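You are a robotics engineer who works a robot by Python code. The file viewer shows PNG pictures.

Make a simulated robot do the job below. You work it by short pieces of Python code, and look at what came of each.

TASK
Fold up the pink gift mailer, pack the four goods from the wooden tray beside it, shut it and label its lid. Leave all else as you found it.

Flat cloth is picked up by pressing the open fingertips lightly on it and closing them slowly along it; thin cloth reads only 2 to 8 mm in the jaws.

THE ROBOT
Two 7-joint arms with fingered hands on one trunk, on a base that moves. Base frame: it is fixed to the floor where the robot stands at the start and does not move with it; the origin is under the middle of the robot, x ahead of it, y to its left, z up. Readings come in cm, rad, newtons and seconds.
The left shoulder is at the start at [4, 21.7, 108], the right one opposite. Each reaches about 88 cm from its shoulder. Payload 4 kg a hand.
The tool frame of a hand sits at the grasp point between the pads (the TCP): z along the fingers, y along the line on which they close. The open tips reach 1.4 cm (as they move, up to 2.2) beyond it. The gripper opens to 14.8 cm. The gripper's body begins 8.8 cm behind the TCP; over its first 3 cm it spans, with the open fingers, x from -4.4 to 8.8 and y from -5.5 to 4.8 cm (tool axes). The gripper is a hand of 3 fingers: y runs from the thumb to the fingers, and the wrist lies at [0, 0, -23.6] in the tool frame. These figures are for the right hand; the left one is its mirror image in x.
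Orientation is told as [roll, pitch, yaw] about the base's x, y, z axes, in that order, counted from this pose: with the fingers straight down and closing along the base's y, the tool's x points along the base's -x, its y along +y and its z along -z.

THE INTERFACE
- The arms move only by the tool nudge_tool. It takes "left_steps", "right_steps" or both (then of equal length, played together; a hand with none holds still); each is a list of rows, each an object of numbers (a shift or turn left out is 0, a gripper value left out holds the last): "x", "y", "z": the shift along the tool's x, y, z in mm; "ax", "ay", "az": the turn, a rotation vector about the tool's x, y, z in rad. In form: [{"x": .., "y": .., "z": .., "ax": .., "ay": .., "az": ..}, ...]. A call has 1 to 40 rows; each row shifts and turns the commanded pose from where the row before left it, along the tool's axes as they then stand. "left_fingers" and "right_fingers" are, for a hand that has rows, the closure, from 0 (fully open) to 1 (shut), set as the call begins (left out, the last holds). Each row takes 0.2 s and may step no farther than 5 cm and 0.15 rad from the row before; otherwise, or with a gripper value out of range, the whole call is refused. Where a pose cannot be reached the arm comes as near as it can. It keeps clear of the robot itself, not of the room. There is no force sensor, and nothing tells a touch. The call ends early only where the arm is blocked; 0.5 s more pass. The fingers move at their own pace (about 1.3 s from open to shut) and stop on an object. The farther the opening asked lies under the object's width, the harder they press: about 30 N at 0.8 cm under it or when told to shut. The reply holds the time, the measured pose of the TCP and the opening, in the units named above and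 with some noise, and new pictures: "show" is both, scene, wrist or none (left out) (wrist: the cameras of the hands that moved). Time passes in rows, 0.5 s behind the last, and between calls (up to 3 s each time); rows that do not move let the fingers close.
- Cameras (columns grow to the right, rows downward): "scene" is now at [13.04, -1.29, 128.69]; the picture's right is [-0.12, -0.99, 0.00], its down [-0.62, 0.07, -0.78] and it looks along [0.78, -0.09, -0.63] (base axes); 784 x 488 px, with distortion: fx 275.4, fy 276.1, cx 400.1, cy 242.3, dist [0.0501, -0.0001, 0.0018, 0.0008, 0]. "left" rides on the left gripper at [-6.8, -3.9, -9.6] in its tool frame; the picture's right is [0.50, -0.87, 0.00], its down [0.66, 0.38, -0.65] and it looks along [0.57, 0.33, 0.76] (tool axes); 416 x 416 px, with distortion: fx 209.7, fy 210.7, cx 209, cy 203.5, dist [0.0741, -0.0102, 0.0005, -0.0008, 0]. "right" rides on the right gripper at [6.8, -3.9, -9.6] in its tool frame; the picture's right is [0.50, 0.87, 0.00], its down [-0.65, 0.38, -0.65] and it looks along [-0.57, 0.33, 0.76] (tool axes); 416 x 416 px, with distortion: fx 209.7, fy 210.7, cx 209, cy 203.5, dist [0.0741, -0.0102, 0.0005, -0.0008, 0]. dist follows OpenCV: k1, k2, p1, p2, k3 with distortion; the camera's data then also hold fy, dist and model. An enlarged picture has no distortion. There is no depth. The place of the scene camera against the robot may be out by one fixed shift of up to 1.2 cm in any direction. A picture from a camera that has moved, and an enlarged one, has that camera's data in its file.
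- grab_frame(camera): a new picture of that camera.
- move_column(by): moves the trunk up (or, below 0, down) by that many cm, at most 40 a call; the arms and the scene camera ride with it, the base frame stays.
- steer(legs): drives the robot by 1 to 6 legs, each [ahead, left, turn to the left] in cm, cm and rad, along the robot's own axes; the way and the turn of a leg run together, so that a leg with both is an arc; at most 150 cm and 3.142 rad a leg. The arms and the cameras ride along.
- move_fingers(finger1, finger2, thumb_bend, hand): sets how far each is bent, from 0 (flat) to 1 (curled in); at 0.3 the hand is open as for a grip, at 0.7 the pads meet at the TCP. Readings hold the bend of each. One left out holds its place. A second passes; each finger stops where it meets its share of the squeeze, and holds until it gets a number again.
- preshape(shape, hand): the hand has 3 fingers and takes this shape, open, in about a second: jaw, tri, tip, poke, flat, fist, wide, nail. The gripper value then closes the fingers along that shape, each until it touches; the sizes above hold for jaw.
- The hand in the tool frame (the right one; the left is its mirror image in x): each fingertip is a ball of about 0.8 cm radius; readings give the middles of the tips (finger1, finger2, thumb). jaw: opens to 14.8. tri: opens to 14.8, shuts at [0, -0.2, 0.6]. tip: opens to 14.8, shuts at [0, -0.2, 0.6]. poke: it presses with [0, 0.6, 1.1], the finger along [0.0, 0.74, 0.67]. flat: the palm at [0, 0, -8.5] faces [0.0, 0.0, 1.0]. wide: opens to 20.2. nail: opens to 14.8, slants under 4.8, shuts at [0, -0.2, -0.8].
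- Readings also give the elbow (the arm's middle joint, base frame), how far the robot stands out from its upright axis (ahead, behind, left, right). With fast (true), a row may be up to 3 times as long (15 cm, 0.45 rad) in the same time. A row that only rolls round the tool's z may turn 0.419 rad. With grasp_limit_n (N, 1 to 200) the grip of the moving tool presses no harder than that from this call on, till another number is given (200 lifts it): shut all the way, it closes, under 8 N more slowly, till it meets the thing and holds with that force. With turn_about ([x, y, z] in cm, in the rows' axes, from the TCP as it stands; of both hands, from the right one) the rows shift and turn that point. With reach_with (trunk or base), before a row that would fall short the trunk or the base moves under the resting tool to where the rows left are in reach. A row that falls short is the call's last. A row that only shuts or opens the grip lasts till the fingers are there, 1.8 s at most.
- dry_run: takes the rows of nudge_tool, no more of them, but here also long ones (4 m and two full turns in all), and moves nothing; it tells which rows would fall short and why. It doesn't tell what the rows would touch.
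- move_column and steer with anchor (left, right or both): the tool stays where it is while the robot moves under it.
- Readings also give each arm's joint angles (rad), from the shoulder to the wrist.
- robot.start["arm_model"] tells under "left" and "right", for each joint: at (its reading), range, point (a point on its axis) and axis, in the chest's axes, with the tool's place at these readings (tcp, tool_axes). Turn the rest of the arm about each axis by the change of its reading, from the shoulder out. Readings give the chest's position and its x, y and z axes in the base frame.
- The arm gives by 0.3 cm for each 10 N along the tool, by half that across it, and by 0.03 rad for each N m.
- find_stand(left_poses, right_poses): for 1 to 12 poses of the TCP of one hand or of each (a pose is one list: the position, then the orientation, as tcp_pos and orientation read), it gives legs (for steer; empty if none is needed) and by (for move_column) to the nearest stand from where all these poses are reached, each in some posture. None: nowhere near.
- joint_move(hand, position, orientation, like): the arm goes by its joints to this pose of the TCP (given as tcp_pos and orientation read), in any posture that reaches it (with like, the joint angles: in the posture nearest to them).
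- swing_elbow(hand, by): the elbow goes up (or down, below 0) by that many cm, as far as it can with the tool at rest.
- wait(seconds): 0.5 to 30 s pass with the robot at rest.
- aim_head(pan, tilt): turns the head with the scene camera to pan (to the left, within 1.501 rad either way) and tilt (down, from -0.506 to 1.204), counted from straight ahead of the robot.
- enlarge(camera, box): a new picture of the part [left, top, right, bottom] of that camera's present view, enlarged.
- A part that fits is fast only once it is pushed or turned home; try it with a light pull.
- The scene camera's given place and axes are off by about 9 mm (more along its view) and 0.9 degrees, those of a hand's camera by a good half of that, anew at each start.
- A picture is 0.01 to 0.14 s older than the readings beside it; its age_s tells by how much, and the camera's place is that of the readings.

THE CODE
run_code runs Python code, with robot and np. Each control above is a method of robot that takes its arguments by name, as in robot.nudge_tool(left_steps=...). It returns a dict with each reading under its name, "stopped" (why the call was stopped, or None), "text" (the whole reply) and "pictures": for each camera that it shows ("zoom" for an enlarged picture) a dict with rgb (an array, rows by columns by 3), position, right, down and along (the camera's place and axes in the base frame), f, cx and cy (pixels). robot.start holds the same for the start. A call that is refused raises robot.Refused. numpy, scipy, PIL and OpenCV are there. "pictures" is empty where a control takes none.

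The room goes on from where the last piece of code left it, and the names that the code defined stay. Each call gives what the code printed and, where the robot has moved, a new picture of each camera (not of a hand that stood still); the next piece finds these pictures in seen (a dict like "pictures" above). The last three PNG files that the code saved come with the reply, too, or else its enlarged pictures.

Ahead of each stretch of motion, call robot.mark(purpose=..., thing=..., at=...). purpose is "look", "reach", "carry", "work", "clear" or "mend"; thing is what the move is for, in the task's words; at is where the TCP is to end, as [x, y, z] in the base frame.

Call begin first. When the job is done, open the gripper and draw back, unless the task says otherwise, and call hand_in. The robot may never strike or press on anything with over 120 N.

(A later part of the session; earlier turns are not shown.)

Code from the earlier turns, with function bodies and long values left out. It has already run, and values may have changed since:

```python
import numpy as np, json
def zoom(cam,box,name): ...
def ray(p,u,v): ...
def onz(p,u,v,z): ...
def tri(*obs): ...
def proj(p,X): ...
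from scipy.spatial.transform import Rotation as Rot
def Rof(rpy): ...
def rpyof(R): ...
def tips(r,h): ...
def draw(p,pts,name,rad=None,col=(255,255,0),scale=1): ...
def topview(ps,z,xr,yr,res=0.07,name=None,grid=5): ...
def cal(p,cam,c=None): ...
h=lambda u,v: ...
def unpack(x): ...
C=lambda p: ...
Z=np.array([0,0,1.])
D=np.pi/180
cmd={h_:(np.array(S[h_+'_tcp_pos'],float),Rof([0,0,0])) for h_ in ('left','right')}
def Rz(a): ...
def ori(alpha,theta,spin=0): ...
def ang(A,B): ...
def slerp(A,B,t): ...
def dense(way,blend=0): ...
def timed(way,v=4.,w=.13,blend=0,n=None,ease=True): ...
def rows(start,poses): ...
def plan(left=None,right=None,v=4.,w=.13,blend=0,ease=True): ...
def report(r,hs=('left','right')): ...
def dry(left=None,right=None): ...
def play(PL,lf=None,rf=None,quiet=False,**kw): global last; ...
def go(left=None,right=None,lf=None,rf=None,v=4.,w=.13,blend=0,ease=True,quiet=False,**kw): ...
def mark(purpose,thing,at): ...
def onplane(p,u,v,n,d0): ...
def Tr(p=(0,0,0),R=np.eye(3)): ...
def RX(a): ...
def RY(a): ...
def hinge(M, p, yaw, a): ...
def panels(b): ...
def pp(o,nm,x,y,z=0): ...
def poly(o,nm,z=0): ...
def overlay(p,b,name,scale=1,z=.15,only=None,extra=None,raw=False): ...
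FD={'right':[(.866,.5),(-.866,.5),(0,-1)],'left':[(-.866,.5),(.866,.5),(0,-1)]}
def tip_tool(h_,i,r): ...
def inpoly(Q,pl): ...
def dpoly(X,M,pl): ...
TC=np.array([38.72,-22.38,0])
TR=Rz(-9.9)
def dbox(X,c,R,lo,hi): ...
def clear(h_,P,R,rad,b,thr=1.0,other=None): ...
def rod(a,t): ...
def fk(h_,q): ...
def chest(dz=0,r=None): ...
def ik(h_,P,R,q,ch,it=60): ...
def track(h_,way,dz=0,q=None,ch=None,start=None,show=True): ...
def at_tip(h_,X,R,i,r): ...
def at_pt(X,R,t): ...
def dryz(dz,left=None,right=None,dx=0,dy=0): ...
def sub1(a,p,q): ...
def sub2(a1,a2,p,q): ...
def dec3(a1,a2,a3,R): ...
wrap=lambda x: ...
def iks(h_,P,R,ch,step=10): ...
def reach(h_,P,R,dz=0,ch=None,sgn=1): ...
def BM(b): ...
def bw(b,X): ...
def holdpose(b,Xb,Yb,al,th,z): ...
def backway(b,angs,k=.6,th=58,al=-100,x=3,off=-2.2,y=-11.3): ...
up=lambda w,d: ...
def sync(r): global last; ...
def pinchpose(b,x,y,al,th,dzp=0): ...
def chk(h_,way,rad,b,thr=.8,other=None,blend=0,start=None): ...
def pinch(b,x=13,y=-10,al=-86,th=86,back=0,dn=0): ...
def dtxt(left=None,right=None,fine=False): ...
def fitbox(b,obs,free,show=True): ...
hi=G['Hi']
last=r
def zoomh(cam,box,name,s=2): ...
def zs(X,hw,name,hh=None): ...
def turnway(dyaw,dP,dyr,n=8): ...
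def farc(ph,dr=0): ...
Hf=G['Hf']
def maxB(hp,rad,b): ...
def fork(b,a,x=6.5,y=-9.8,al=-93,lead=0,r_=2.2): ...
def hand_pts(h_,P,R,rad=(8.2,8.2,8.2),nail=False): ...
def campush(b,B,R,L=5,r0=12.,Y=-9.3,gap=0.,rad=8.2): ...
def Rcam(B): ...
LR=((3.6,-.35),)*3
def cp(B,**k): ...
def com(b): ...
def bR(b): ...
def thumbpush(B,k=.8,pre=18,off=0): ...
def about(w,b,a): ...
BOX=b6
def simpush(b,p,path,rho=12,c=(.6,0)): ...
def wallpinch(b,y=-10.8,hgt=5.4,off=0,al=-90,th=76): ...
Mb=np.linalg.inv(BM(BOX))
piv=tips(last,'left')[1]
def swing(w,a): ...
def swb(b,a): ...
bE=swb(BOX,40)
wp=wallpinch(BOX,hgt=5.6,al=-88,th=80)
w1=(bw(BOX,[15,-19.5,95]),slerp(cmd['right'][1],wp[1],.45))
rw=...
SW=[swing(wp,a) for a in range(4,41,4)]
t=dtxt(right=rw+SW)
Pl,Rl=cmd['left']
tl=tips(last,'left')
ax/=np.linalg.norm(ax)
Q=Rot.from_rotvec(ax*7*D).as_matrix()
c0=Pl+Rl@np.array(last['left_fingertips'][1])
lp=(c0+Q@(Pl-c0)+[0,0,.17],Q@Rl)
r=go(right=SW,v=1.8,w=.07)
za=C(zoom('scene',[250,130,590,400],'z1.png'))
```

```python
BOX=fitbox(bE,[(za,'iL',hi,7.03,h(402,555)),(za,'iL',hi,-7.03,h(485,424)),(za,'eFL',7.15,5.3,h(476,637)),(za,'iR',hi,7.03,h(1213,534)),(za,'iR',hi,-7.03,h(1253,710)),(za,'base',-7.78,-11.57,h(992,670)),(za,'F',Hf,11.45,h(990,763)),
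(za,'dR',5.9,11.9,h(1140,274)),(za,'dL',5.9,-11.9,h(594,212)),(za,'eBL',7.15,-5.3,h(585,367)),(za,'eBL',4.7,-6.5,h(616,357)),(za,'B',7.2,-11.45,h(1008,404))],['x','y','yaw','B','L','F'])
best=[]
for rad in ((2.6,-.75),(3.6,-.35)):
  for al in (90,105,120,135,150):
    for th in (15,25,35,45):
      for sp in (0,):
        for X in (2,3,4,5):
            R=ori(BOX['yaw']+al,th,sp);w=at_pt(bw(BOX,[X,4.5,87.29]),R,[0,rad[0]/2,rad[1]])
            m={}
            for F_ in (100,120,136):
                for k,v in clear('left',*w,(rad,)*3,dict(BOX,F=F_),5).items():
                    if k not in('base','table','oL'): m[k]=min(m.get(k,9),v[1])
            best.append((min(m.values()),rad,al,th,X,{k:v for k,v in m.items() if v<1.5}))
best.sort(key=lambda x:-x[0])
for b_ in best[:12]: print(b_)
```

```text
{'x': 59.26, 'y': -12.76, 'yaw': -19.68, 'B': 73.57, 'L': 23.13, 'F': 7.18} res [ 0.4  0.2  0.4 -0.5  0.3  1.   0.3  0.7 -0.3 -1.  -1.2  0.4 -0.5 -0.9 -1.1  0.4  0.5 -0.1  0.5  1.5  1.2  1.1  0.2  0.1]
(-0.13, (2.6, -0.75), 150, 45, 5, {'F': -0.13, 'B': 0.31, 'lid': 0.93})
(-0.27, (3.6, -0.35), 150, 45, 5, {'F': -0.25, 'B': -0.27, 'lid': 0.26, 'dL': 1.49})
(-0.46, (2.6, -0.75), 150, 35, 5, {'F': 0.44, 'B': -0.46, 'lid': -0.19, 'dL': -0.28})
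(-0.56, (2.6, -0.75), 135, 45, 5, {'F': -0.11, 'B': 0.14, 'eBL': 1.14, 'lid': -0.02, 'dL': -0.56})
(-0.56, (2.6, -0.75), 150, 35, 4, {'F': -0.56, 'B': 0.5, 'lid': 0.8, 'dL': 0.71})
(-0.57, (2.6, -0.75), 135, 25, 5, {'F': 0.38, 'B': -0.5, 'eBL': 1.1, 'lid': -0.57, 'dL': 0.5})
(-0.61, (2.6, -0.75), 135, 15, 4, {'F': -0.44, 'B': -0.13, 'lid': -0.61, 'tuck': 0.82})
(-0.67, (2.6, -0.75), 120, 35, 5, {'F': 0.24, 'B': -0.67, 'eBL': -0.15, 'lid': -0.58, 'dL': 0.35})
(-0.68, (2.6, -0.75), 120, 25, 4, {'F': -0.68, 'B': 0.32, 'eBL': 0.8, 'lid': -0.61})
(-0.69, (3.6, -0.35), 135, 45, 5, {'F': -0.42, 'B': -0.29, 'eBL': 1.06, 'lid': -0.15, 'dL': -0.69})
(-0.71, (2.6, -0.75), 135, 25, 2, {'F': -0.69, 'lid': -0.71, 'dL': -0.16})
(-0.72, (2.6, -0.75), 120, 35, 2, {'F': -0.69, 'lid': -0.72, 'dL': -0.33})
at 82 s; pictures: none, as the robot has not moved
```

```python
best=[]
def lowtip(h_,R,r_,tz=.6):
    tt=[np.array([FD[h_][i][0]*r_,FD[h_][i][1]*r_,tz]) for i in range(3)];return tt[int(np.argmin([(R@t)[2] for t in tt]))]
Fs=[panels(dict(BOX,F=F_)) for F_ in (100,120,136)]
def fastclear(h_,P,R,rad,pans,keys):
    n,X,r_=hand_pts(h_,P,R,rad);return {k:round(float(min((dpoly(X,*o[k])-r_).min() for o in (pans if k in('F','eFL','eFR') else pans[:1]))),2) for k in keys}
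for al in (100,120,140,160,180):
    for th in (10,20,30,40):
      for sp in (0,30,60,90,120,-30,-60,-90):
        for X in (3,4,5):
            R=ori(BOX['yaw']+al,th,sp);w=at_pt(bw(BOX,[X,5,87.29]),R,lowtip('left',R,1.0))
            m=fastclear('left',*w,(1.,)*3,Fs,('F','eFL','B','eBL','lid','tuck','dL'))
            best.append((min(m['F'],m['eFL'],m['B']+.4,m['eBL']+.4,m['lid']+.8,m['tuck']+1,m['dL']+1),al,th,sp,X,{k:v for k,v in m.items() if v<1.5}))
best.sort(key=lambda x:-x[0])
for b_ in best[:14]:
    R=ori(BOX['yaw']+b_[1],b_[2],b_[3]);w=at_pt(bw(BOX,[b_[4],5,87.29]),R,lowtip('left',R,1.0));print(b_,reach('left',*w)[:44])
```

```text
(1.69, 180, 20, 0, 4, {'B': 1.29, 'lid': 1.36}) d=61 sw [10, 150] best 90 mg 0.28 q [1.48, -
(1.69, 180, 20, 120, 4, {'B': 1.29, 'lid': 1.36}) d=60 sw [10, 150] best 90 mg 0.32 q [1.48, -
(1.56, 120, 30, 60, 3, {}) d=61 sw [-10, 140] best 90 mg 0.44 q [1.46, 
(1.56, 120, 30, -60, 3, {}) d=61 sw [-10, 140] best 90 mg 0.43 q [1.46, 
(1.56, 120, 40, 60, 4, {'B': 1.16, 'lid': 1.39}) d=61 sw [-20, 140] best 90 mg 0.50 q [1.42, 
(1.56, 120, 40, -60, 4, {'B': 1.16, 'lid': 1.39}) d=61 sw [-20, 140] best 90 mg 0.50 q [1.42, 
(1.5499999999999998, 120, 20, 60, 3, {'B': 1.15, 'lid': 1.31}) d=63 sw [0, 140] best 90 mg 0.29 q [1.48, -0
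(1.5499999999999998, 120, 20, -60, 3, {'B': 1.15, 'lid': 1.47, 'dL': 1.36}) d=63 sw [0, 140] best 90 mg 0.29 q [1.48, -0
(1.52, 180, 10, 0, 3, {'B': 1.12, 'lid': 1.44, 'dL': 1.26}) d=64 sw [20, 140] best 90 mg 0.13 q [1.49, -
(1.52, 180, 10, 120, 3, {'B': 1.12, 'lid': 1.35}) d=63 sw [10, 150] best 90 mg 0.18 q [1.49, -
(1.48, 160, 20, 90, 4, {'B': 1.08, 'lid': 1.02}) d=61 sw [10, 150] best 90 mg 0.32 q [1.48, -
(1.48, 160, 20, -30, 4, {'B': 1.08, 'lid': 1.17}) d=61 sw [10, 150] best 90 mg 0.32 q [1.48, -
(1.46, 120, 30, 90, 5, {'F': 1.46, 'B': 1.1, 'lid': 1.03}) d=63 sw [-20, 140] best 90 mg 0.29 q [1.46, 
(1.46, 140, 20, 90, 4, {'B': 1.06, 'lid': 1.15}) d=62 sw [0, 150] best 90 mg 0.32 q [1.48, -0
at 82 s; pictures: none, as the robot has not moved
```

```python
for sp in (60,-60):
    R=ori(BOX['yaw']+125,30,sp);print(sp,'cam pos',(R@[-6.8,-3.9,-9.6])@bR(BOX),'look',(R@[.57,.33,.76])@bR(BOX))
def vert(b,psi,tilt=0,tdir=None):
    """upright hand whose thumb lies toward box azimuth psi; the wrist leans by tilt toward box azimuth tdir"""
    R=ori(b['yaw']+psi+180,0,0);tdir=psi+180 if tdir is None else tdir
    e=np.array([np.cos((b['yaw']+tdir)*D),np.sin((b['yaw']+tdir)*D),0])
    return Rot.from_rotvec(np.cross(Z,e)*tilt*D).as_matrix()@R
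def earpt(b,nm,e,rho,hgt,off=.95):
    s={'eFL':1,'eFR':-1,'eBL':-1,'eBR':1}[nm];return pp(panels(dict(b,**{nm:e})),nm,rho,s*hgt,-off)
BOX['B']=75
RH=ori(BOX['yaw']+125,30,-60);HOLD=at_pt(bw(BOX,[3,5,87.29]),RH,lowtip('left',RH,1.0))
EW=[]
for e,Bq,psi,off in ((0,75,110,2.2),(5,85,105,1),(20,92,100,.95),(45,90,90,.95),(70,83,72,.95),(90,76,58,.95),(110,70,48,.95),(125,66,42,.95),(138,63,40,.95)):
    b=dict(BOX,B=Bq,eBR=e);X=earpt(b,'eBR',e,5.2,3.2,off);X[2]=max(min(X[2],90.6),89.3)
    w=at_tip('right',X,vert(BOX,psi,6,-120),2,8.2);EW.append(w)
    print(e,(np.linalg.inv(BM(BOX))@np.r_[X,1])[:3],clear('right',*w,(8.2,)*3,b,1.5,(*HOLD,(1.,)*3)),reach('right',*w,sgn=-1)[:75])
```

```text
60 cam pos [ 1.159 -1.616 12.233] look [-0.109  0.156 -0.987]
-60 cam pos [ 0.842 10.614  6.344] look [-0.086 -0.872 -0.494]
0 [ 10.553 -16.65   89.3  ] {'eBR': ('f2m', 0.48)} d=61 sw [-60, 130] best 90 mg 0.73 q [1.5, 0.7, -1.55, 0.86, 2.13, -1.72, 2
5 [  8.42  -16.717  89.44 ] {'eBR': ('f2m', -0.18)} d=58 sw [-60, 130] best 100 mg 0.61 q [1.61, 0.8, -1.78, 1.09, 2.19, -1.58,
20 [  6.603 -16.661  89.467] {'eBR': ('f2t', -0.0)} d=56 sw [-60, 140] best 110 mg 0.51 q [1.76, 0.84, -2.04, 1.26, 2.24, -1.42
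45 [  4.595 -15.799  89.5  ] {'eBR': ('f2t', -0.0), 'iR': ('f1t', 1.24)} d=52 sw [-60, 140] best 120 mg 0.25 q [1.93, 0.83, -2.32, 1.45, 2.26, -1.23
70 [  3.463 -14.121  90.032] {'eBR': ('f2t', 0.0), 'iR': ('f1t', 1.37)} d=49 sw [-60, 140] best 60 mg 0.40 q [1.01, 0.83, -0.75, 1.64, 2.08, -2.34,
90 [  3.329 -12.4    90.6  ] {'eBR': ('f2t', 0.0)} d=47 sw [-60, 130] best 70 mg 0.67 q [1.15, 0.88, -1.01, 1.72, 2.07, -2.15,
110 [  3.797 -10.564  90.6  ] {'eBR': ('f2t', -0.06)} d=47 sw [50, 140] best 80 mg 0.78 q [1.33, 0.87, -1.29, 1.73, 2.05, -1.93, 
125 [ 4.512 -9.246 90.6  ] {'eBR': ('f2t', -0.13)} d=47 sw [50, 130] best 80 mg 0.81 q [1.35, 0.82, -1.31, 1.71, 2.04, -1.93, 
138 [ 5.323 -8.221 90.6  ] {'eBR': ('f2t', -0.15)} d=48 sw [50, 130] best 80 mg 0.82 q [1.36, 0.79, -1.32, 1.67, 2.04, -1.93,
at 82 s; pictures: none, as the robot has not moved
```

```python
EW=[];ES=[]
for e,Bq,psi,off in ((0,75,110,2.2),(5,85,105,1),(20,92,100,.95),(45,90,90,.95),(70,83,72,.95),(90,76,58,.95),(110,70,48,.95),(125,66,42,.95),(138,63,40,.95)):
    b=dict(BOX,B=Bq,eBR=e);X=earpt(b,'eBR',e,5.2,3.2,off);X[2]=max(min(X[2],90.4),89.3)
    EW.append(at_tip('right',X,vert(BOX,psi,3,-120),2,8.2));ES.append(b)
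w1=wallpinch(BOX,y=-21.3,hgt=6.5,off=-.5,al=-90,th=78)
l1=(cmd['left'][0]+[-1,-1,5],cmd['left'][1])
w2=at_tip('right',bw(BOX,[9,-21,95.5]),slerp(w1[1],EW[0][1],.55),2,8.2)
w3=at_tip('right',bw(BOX,[11,-18.5,92.5]),slerp(w1[1],EW[0][1],.9),2,8.2)
l2=(bw(BOX,[0,13,94]),slerp(l1[1],HOLD[1],.6))
lw=[l2,up(HOLD,3),up(HOLD,-.45)];rw=[w2,w3,EW[0]]
print(chk('right',[w1],(2.8,)*3,BOX,.5),chk('right',rw,(8.2,)*3,BOX,1.5,start=w1,blend=1.5),chk('right',rw,(5,)*3,BOX,1.5,start=w1,blend=1.5))
print(clear('left',*l1,(8.2,)*3,BOX,3),chk('left',lw,(1.5,)*3,BOX,1.5,start=l1,blend=1.5))
print(dtxt(left=[l1]+lw),dtxt(right=[w1]+rw+EW))
```

```text
{} {'eBR': ('f2m', 0.54, 26, [63.6, -40.2, 89.6])} {}
{'eFL': ('f1t', 2.49), 'oL': ('f1t', 2.38), 'sL': ('f1t', 2.68), 'dL': ('f2t', 2.69), 'table': ('f1t', 2.73)} {'lid': ('f2p', 1.24, 18, [63.9, -9.5, 90.8]), 'base': ('f0t', -0.66, 21, [63.9, -9.6, 87.9]), 'table': ('f0t', -0.31, 21, [63.9, -9.6, 87.9]), 'B': ('f2p', 1.26, 21, [63.9, -9.6, 87.9])}
every row is in reach right hand would fall short: row 2, 3, 4, 5, 6, 7, 8, 9, 10, 11, 12, 13 (row 2: joint 3, 5 at its end (1 is at the shoulder); short by 0.6 cm and 0.087 rad; another posture of the arm reaches the last pose; with reach_with the rob
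at 82 s; pictures: scene
```

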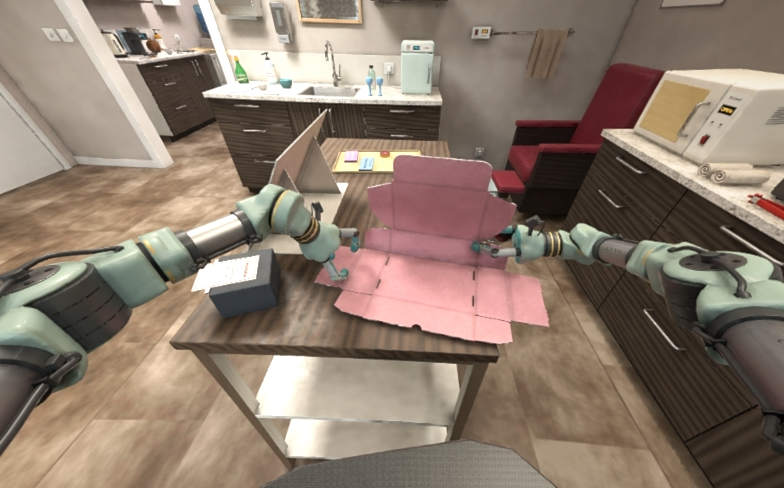

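```python
def sol(h_,w,like,sgn=None,sw=None):
    d,res=iks(h_,*w,chest(),5);res=[x for x in res if (sgn is None or x[1][5]*sgn>0) and (sw is None or sw[0]<=x[0]<=sw[1])]
    return min(res,key=lambda x:np.abs(x[1]-like).sum())
def jpath(h_,qa,qb,wa,wb,n=12):
    c,A=chest();o=[]
    for t in np.linspace(0,1,n+1):
        P,R,_,_=fk(h_,qa+(qb-qa)*t);o.append((A@P+c,A@R))
    da,db=wa[0]-o[0][0],wb[0]-o[-1][0]
    return [(p+da*(1-t)+db*t,R) for (p,R),t in zip(o,np.linspace(0,1,n+1))][1:-1]+[wb]
qn=np.array(last['right_joint angles'])
sa=sol('right',w1,qn);print(sa[0],sa[1])
w3=at_tip('right',bw(BOX,[11,-19.5,92.5]),EW[0][1],2,8.2)
sb=sol('right',w3,sa[1],1,(80,110));print(sb[0],sb[1],sb[2])
JP=jpath('right',sa[1],sb[1],w1,w3)
Mb=np.linalg.inv(BM(BOX))
for w in JP: print((Mb@np.r_[w[0],1])[:3],np.round(w[1][:,2]@bR(BOX),2),clear('right',*w,(8.2,)*3,BOX,2),clear('right',*w,(4,)*3,BOX,2))
print(dtxt(right=[w1]+JP+EW))
```

```text
120 [ 1.272  0.747 -1.924  0.346 -2.283 -1.94   0.489]
105 [ 1.683  0.675 -1.889  0.754 -1.82   1.71  -2.05 ] 0.6764386109444693
[ 16.47  -20.661  96.379] [ 0.24  0.97 -0.1 ] {'dR': ('f2t', 1.27)} {}
[ 22.45  -21.163  99.652] [ 0.47  0.88 -0.01] {} {}
[ 27.64  -22.956 101.919] [0.67 0.75 0.02] {} {}
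[ 31.724 -25.562 102.956] [0.82 0.58 0.  ] {} {}
[ 34.459 -28.449 102.716] [ 0.92  0.39 -0.07] {} {}
[ 35.683 -31.094 101.346] [ 0.96  0.22 -0.2 ] {} {}
[ 35.324 -33.056  99.16 ] [ 0.93  0.08 -0.36] {} {}
[ 33.402 -34.022  96.605] [ 0.84 -0.02 -0.54] {} {}
[ 30.033 -33.84   94.201] [ 0.7  -0.07 -0.71] {} {}
[ 25.43  -32.521  92.477] [ 0.5  -0.07 -0.86] {} {}
[ 19.892 -30.226  91.9  ] [ 0.28 -0.03 -0.96] {} {}
[ 13.792 -27.226  92.823] [ 0.03  0.05 -1.  ] {'eBR': ('f2t', 1.52)} {}
every row is in reach
at 82 s; pictures: scene
```

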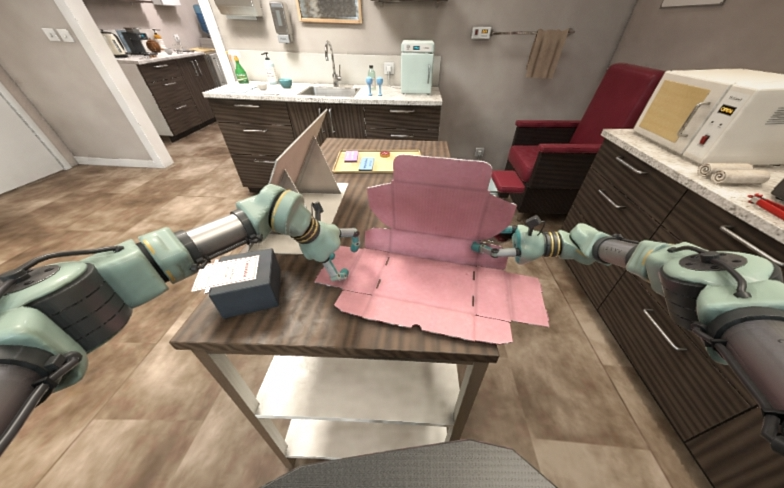

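```python
def tight(JP,wa,wb,f):
    n=len(JP);o=[]
    for i,(p,R) in enumerate(JP):
        t=(i+1)/n;s=wa[0]*(1-t)+wb[0]*t;d=p-s;o.append((s+d*[f,max(f,.7),max(f,.7)],R))
    return o
for f in (.25,.45,.65):
    J2=tight(JP,w1,w3,f);print(f,dtxt(right=[w1]+J2+EW)[:60],dtxt(right=[w1]+J2+EW[:1],fine=True)[:60],chk('right',J2,(8.2,)*3,BOX,1.5,start=w1))
```

```text
0.25 right hand would fall short: row 10, 11, 12, 13, 14, 15, 16, right hand would fall short: row 17, 18, 19, 20, 21, 22 (row {}
0.45 right hand would fall short: row 10, 11, 12, 13, 14, 15, 16, right hand would fall short: row 16, 17, 18, 19, 20, 21, 22  {'dR': ('f2t', 1.28, 8, [66.9, -39.5, 97.5])}
0.65 right hand would fall short: row 10, 11, 12, 13, 14, 15, 16, right hand would fall short: row 16, 17, 18, 19, 20, 21, 22  {'dR': ('f2t', 1.35, 7, [67.8, -38.7, 96.6])}
at 82 s; pictures: scene
```

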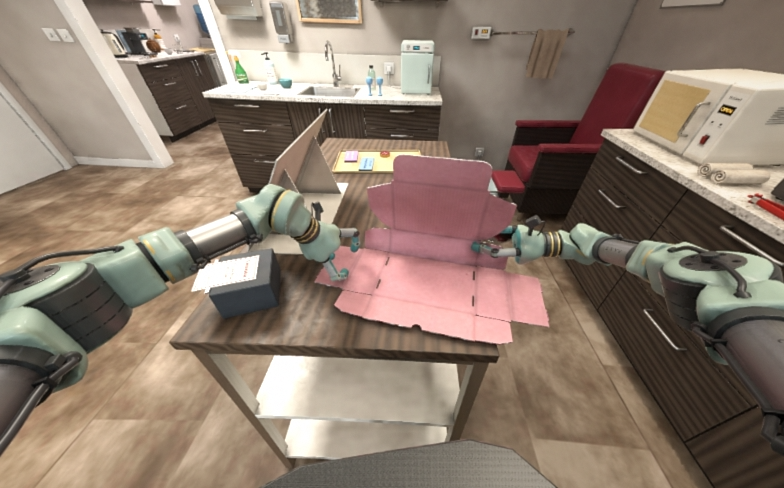

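```python
mark('clear','pink gift mailer back wall',w1[0])
r=go(right=[(cmd['right'][0],cmd['right'][1])],rf=.73,quiet=True)
r=go(left=[l1],right=[w1],v=3)
mark('reach','pink gift mailer back right ear',EW[0][0])
r=robot.preshape(shape='jaw',hand='left');last=r
qn=np.array(last['right_joint angles']);JP=jpath('right',qn,sb[1],w1,w3)
lw=[l2,up(HOLD,3),up(HOLD,.6)]
PL=plan(lw,JP,v=4.5,w=.14,blend=1.2)
t=robot.dry_run(**{k+'_steps':rows(cmd[k],x) for k,x in PL.items()})['text'];print(len(PL['right']),t[:200])
if t.startswith('every'):
    r=play(PL,lf=.97,rf=0.);print(r['left_fingertips'])
```

```text
left tcp [65.94  6.44 93.22] err [-0.084 -0.017  0.167] rot [0.003 0.003 0.001] gap 5.61 bend [0.57, 0.57, 0.45]
   tips [[67.77, 9.62, 92.93], [62.38, 6.3, 92.17], [67.2, 3.82, 95.37]] q [1.456, 0.468, -1.438, 1.382, -2.094, 1.29, -0.515]
right tcp [ 61.46 -36.53  92.42] err [ 0.057  0.152 -0.052] rot [ 0.006 -0.002  0.007] gap 3.99 bend [0.59, 0.59, 0.59]
   tips [[63.63, -36.17, 94.31], [62.2, -36.77, 89.66], [59.14, -35.01, 93.0]] q [1.302, 0.787, -1.958, 0.447, -2.297, -1.873, 0.438]
23 every row is in reach
left fingertips at the last pose, as now bent (base frame): [[62.1, -3.0, 84.3], [58.0, -15.2, 90.5], [71.7, -11.5, 90.5]]
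right fingertips at the last pose, as now bent (base fr
left tcp [63.78 -9.6  89.07] err [-0.139  0.005  0.16 ] rot [ 0.004 -0.004 -0.004] gap 0.4 bend [0.69, 0.69, 0.69]
   tips [[63.62, -9.0, 88.01], [63.11, -10.59, 88.81], [64.86, -10.01, 88.89]] q [1.361, 0.068, -1.328, 0.974, -2.035, 1.372, 0.178]
right tcp [ 63.17 -43.06  92.83] err [ 0.092 -0.022  0.007] rot [0.008 0.    0.003] gap 14.68 bend [0.3, 0.3, 0.31]
   tips [[70.34, -47.13, 92.37], [56.21, -47.14, 91.81], [63.05, -34.84, 92.62]] q [1.803, 0.653, -2.199, 0.789, -1.518, 1.581, -2.03]
[[-0.92, 0.54, 0.61], [0.93, 0.51, 0.61], [-0.04, -1.06, 0.5]]
at 93 s; pictures: scene, right, left
```

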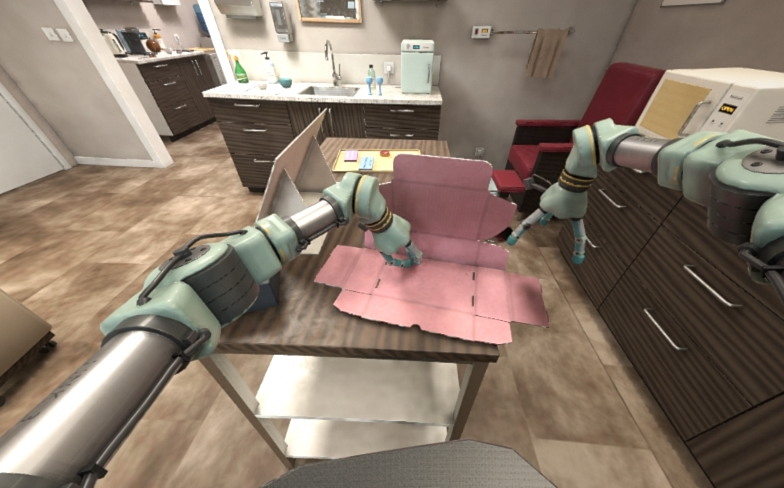

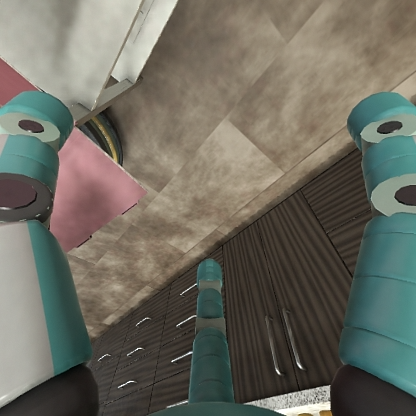

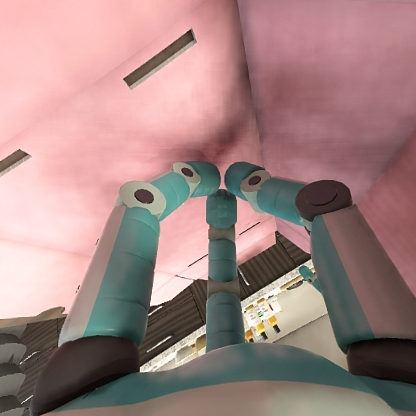

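```python
def look(b=None,name='z1.png',hw=150,dz=6,c=None,**k):
    b=b or BOX;p=zs(c if c is not None else [b['x'],b['y'],86+dz],hw,name);overlay(p,b,name,2,**k);return p
r=go(left=[up(HOLD,-.62)],right=[EW[0]],v=1.6)
za=look(extra=tips(last,'right'))
```

```text
left tcp [63.8  -9.51 87.86] err [-0.119  0.095  0.17 ] rot [ 0.006 -0.005 -0.006] gap 0.4 bend [0.7, 0.69, 0.69]
   tips [[63.56, -9.11, 87.0], [63.13, -10.5, 87.6], [64.88, -9.92, 87.68]] q [1.344, 0.066, -1.332, 0.965, -2.039, 1.354, 0.173]
right tcp [ 63.62 -40.2   89.49] err [ 0.003  0.004 -0.133] rot [0.008 0.    0.003] gap 14.68 bend [0.3, 0.3, 0.31]
   tips [[70.79, -44.27, 89.03], [56.66, -44.28, 88.47], [63.5, -31.98, 89.28]] q [1.744, 0.632, -2.171, 0.843, -1.52, 1.494, -1.916]
at 95 s; pictures: scene, right, left, z1.png
```

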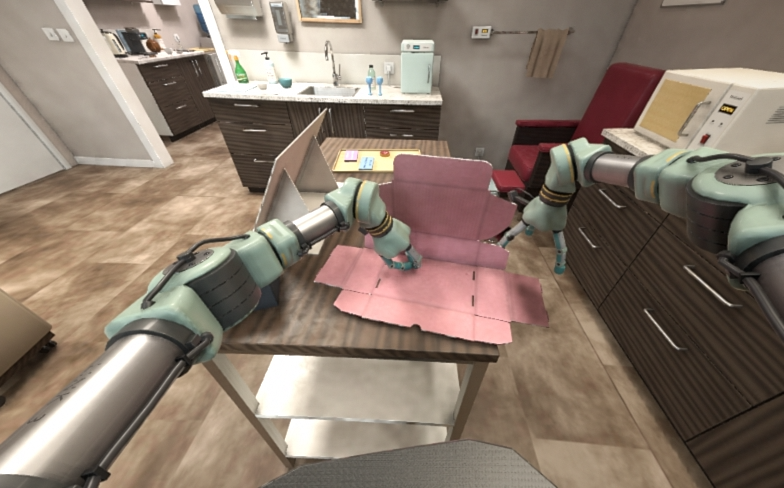

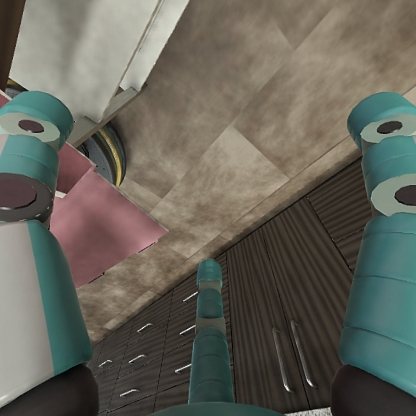

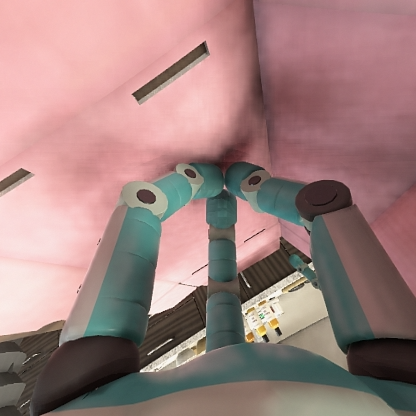

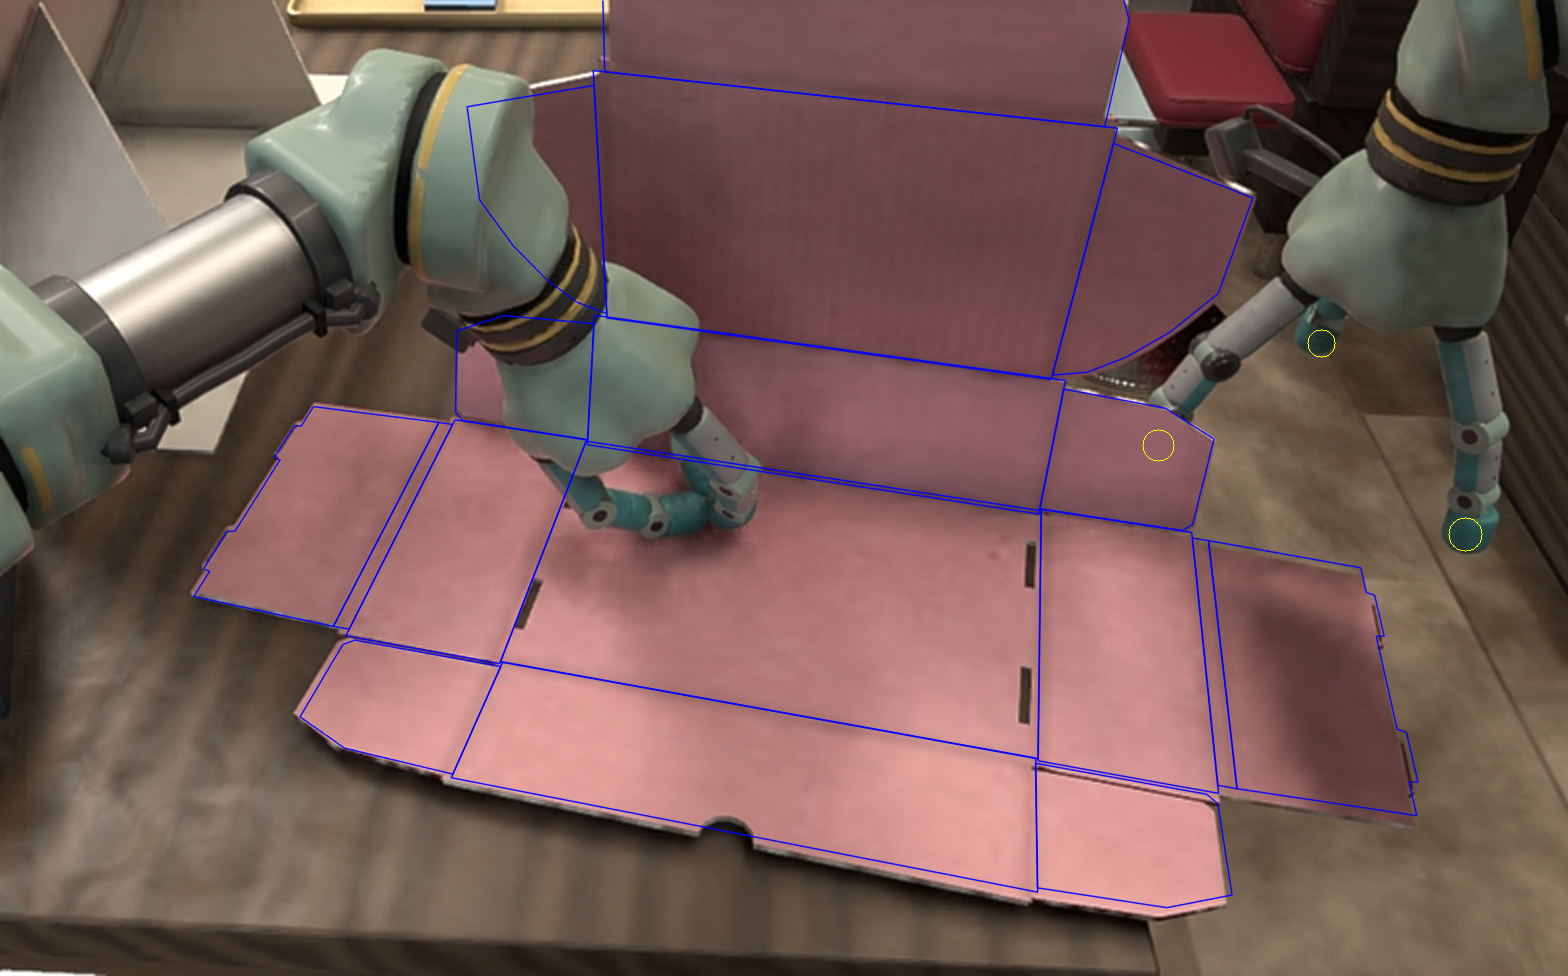

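```python
mark('work','pink gift mailer back right ear',EW[-1][0])
r=go(left=[up(HOLD,-.95)],lf=1.0,v=.3);print(r['left_fingertips'])
r=go(right=EW[1:6],v=1.3,w=.1,blend=.8);report(r,['left'])
za=look(ES[5],extra=tips(last,'right'))
```

```text
left tcp [63.9  -9.43 87.68] err [-0.019  0.175  0.32 ] rot [ 0.006 -0.005 -0.004] gap 0.0 bend [0.72, 0.71, 0.7]
   tips [[63.8, -9.2, 87.07], [63.57, -10.11, 87.37], [64.46, -9.84, 87.33]] q [1.34, 0.065, -1.332, 0.955, -2.037, 1.351, 0.166]
[[-0.43, 0.29, 0.41], [0.54, 0.26, 0.55], [0.04, -0.52, 0.58]]
right tcp [ 51.9  -30.61  90.48] err [ 0.13  0.04 -0.09] rot [ 0.001 -0.001  0.002] gap 14.74 bend [0.3, 0.3, 0.3]
   tips [[53.1, -38.73, 89.67], [44.38, -27.6, 89.71], [58.42, -25.41, 90.37]] q [1.918, 0.84, -2.157, 1.698, -1.773, 1.384, -0.307]
left tcp [63.84 -9.49 87.57] err [-0.079  0.115  0.21 ] rot [ 0.003 -0.006 -0.005] gap 0.0 bend [0.72, 0.71, 0.7]
   tips [[63.75, -9.26, 86.96], [63.51, -10.17, 87.26], [64.4, -9.9, 87.22]] q [1.34, 0.061, -1.33, 0.951, -2.035, 1.351, 0.164]
at 100 s; pictures: scene, right, left, z1.png
```

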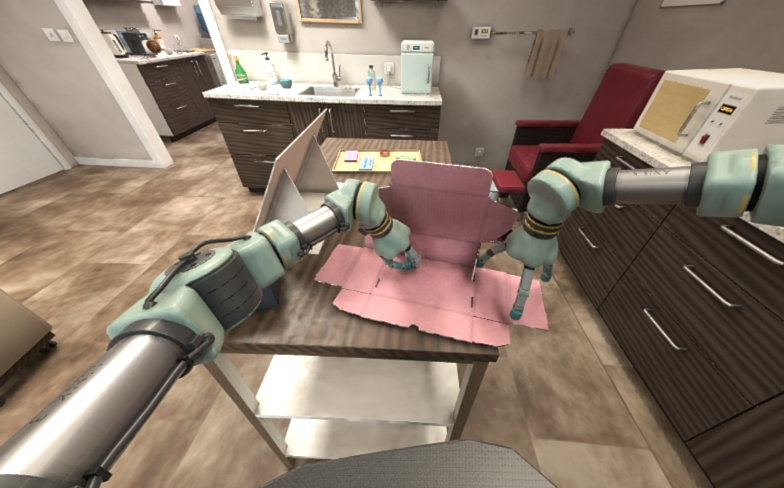

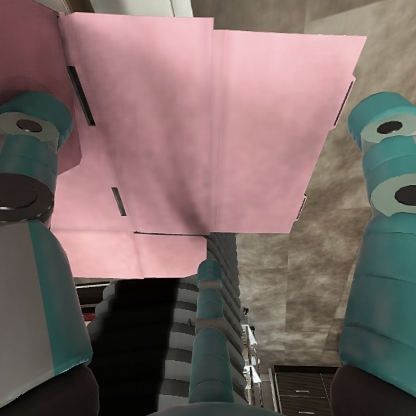

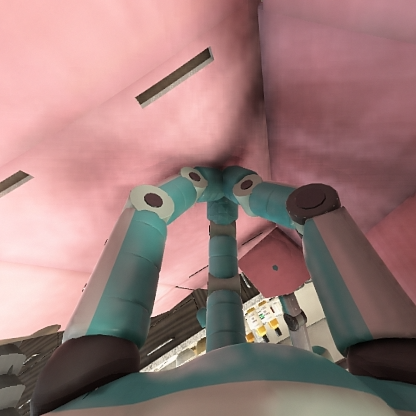

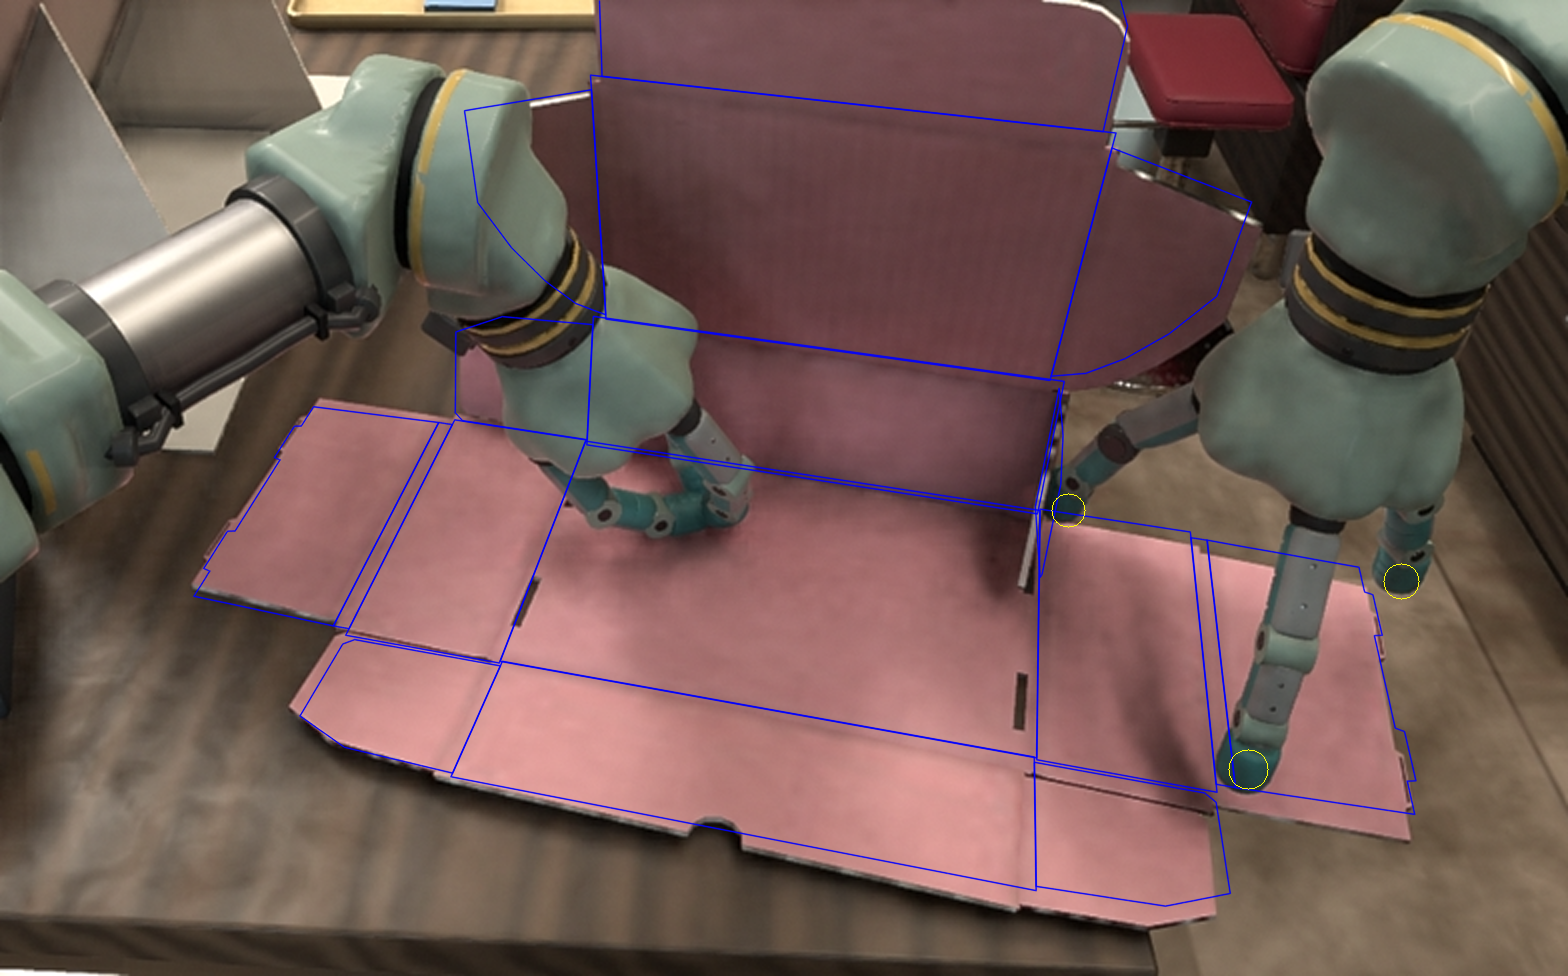

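```python
BOX=fitbox(BOX,[(za,'iL',hi,7.03,h(193,586)),(za,'iL',hi,-7.03,h(319,399)),(za,'eFL',7.15,5.3,h(290,707)),(za,'iR',hi,-7.03,h(1409,840)),(za,'base',-7.78,-11.57,h(1027,774)),(za,'F',Hf,11.45,h(1018,907)),(za,'F',Hf,-11.45,h(434,775))],['x','y','yaw','F'])
EW2=[];ES2=[]
for e,Bq,psi in ((110,76,48),(125,72,42),(138,70,40)):
    b=dict(BOX,B=Bq,eBR=e);X=earpt(b,'eBR',e,5.0,3.2,.85);X[2]=90.2
    EW2.append(at_tip('right',X,vert(BOX,psi,3,-120),2,8.2));ES2.append(b)
r=go(left=[up(HOLD,-1.25)],v=.3)
r=go(right=EW2,v=1.3,w=.1,blend=.8);report(r,['left'])
za=look(ES2[-1],hw=80,c=bw(BOX,[5,-10,90]),extra=tips(last,'right'))
```

```text
{'x': 58.96, 'y': -12.51, 'yaw': -21.75, 'F': 6.38} res [-0.5 -0.4  0.4  0.5 -0.1  0.8  0.4 -0.1 -0.4  0.2 -0.5 -0.2  0.8 -0.5]
left tcp [63.83 -9.47 87.54] err [-0.089  0.135  0.48 ] rot [ 0.002 -0.007 -0.006] gap 0.0 bend [0.72, 0.71, 0.7]
   tips [[63.74, -9.24, 86.93], [63.5, -10.21, 87.31], [64.39, -9.88, 87.19]] q [1.339, 0.063, -1.33, 0.953, -2.035, 1.347, 0.164]
right tcp [ 52.61 -24.48  90.32] err [-0.069  0.164 -0.076] rot [-0.    -0.002  0.003] gap 14.73 bend [0.3, 0.3, 0.29]
   tips [[50.95, -32.51, 89.42], [46.57, -19.07, 89.66], [60.41, -21.84, 90.16]] q [1.866, 0.721, -2.087, 1.702, -1.798, 1.395, 0.178]
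left tcp [63.83 -9.47 87.52] err [-0.089  0.135  0.46 ] rot [ 0.002 -0.007 -0.006] gap 0.0 bend [0.72, 0.71, 0.7]
   tips [[63.71, -9.3, 87.0], [63.5, -10.21, 87.29], [64.39, -9.88, 87.17]] q [1.339, 0.061, -1.33, 0.949, -2.035, 1.347, 0.164]
at 103 s; pictures: scene, right, z1.png
```

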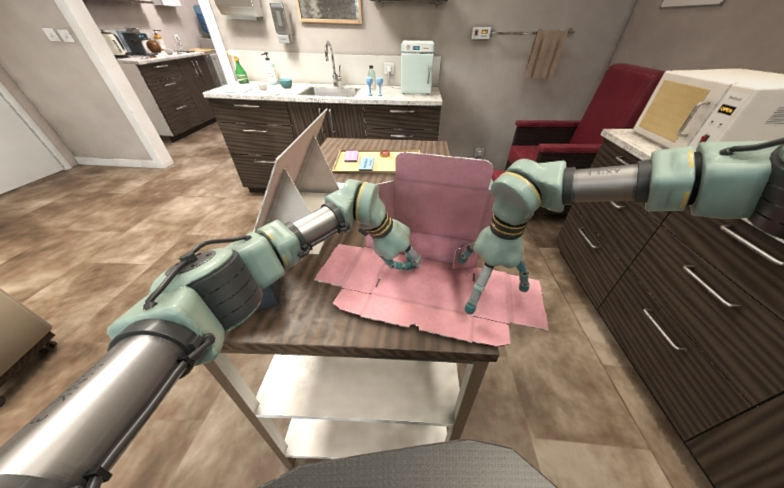

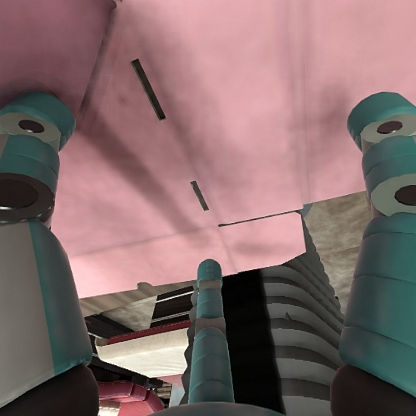

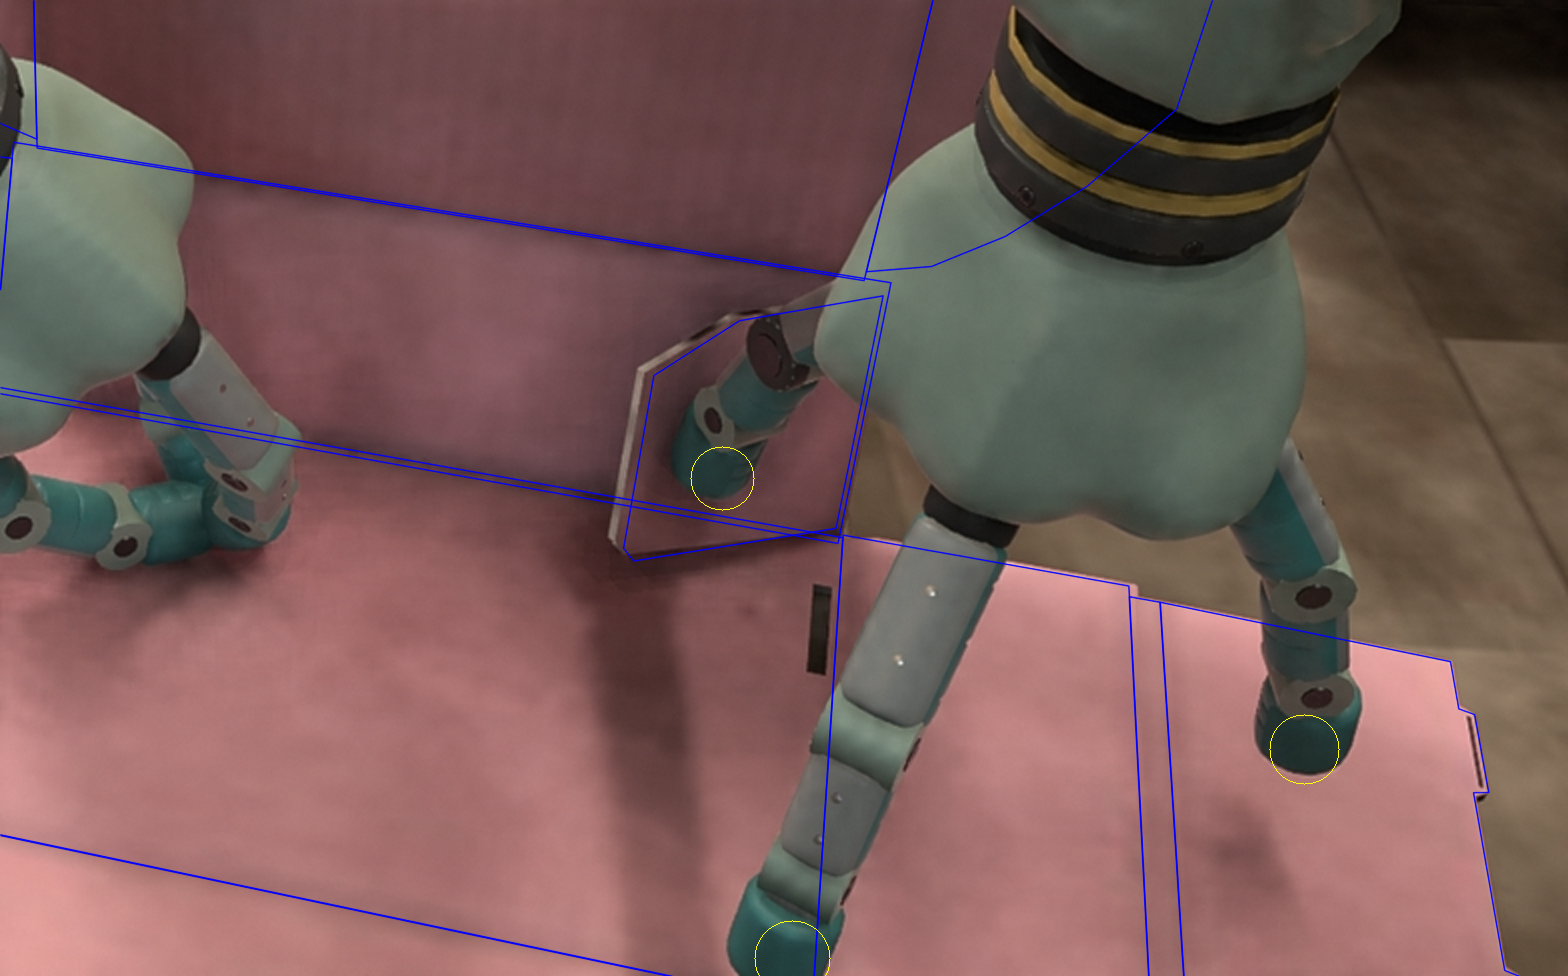

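```python
b=dict(BOX,B=69,eBR=150);X=earpt(b,'eBR',150,5.0,3.2,.85);X[2]=90.1
wE=at_tip('right',X,vert(BOX,36,3,-120),2,8.2)
r=go(right=[wE],v=.8)
za=look(b,hw=80,c=bw(BOX,[5,-10,90]),name='z2.png',extra=tips(last,'right'))
# draw back toward the front wall's edge
w1=at_tip('right',bw(BOX,[2,-11.5,90.3]),vert(BOX,45,3,-120),2,8.2)
w2=at_tip('right',bw(BOX,[-1.5,-16,91]),vert(BOX,55,3,-120),2,8.2)
mark('clear','pink gift mailer back right ear',w2[0])
r=go(right=[EW2[1],w1,w2],v=2.2,blend=1)
za=look(dict(BOX,B=75,eBR=85),hw=80,c=bw(BOX,[5,-10,90]),extra=tips(last,'right'))
```

```text
right tcp [ 53.27 -23.62  90.43] err [-0.243  0.055  0.123] rot [-0.001 -0.004  0.007] gap 14.77 bend [0.3, 0.3, 0.3]
   tips [[51.09, -31.53, 89.51], [47.6, -17.82, 89.79], [61.23, -21.5, 90.27]] q [1.855, 0.695, -2.073, 1.676, -1.796, 1.4, 0.246]
right tcp [ 44.81 -31.24  90.93] err [ 0.051  0.087 -0.242] rot [ 0.002 -0.001  0.001] gap 14.77 bend [0.3, 0.3, 0.3]
   tips [[45.27, -39.44, 90.09], [37.59, -27.56, 90.18], [51.68, -26.69, 90.79]] q [1.997, 0.991, -2.196, 1.99, -1.876, 1.405, -0.07]
at 106 s; pictures: scene, right, z2.png, z1.png
```

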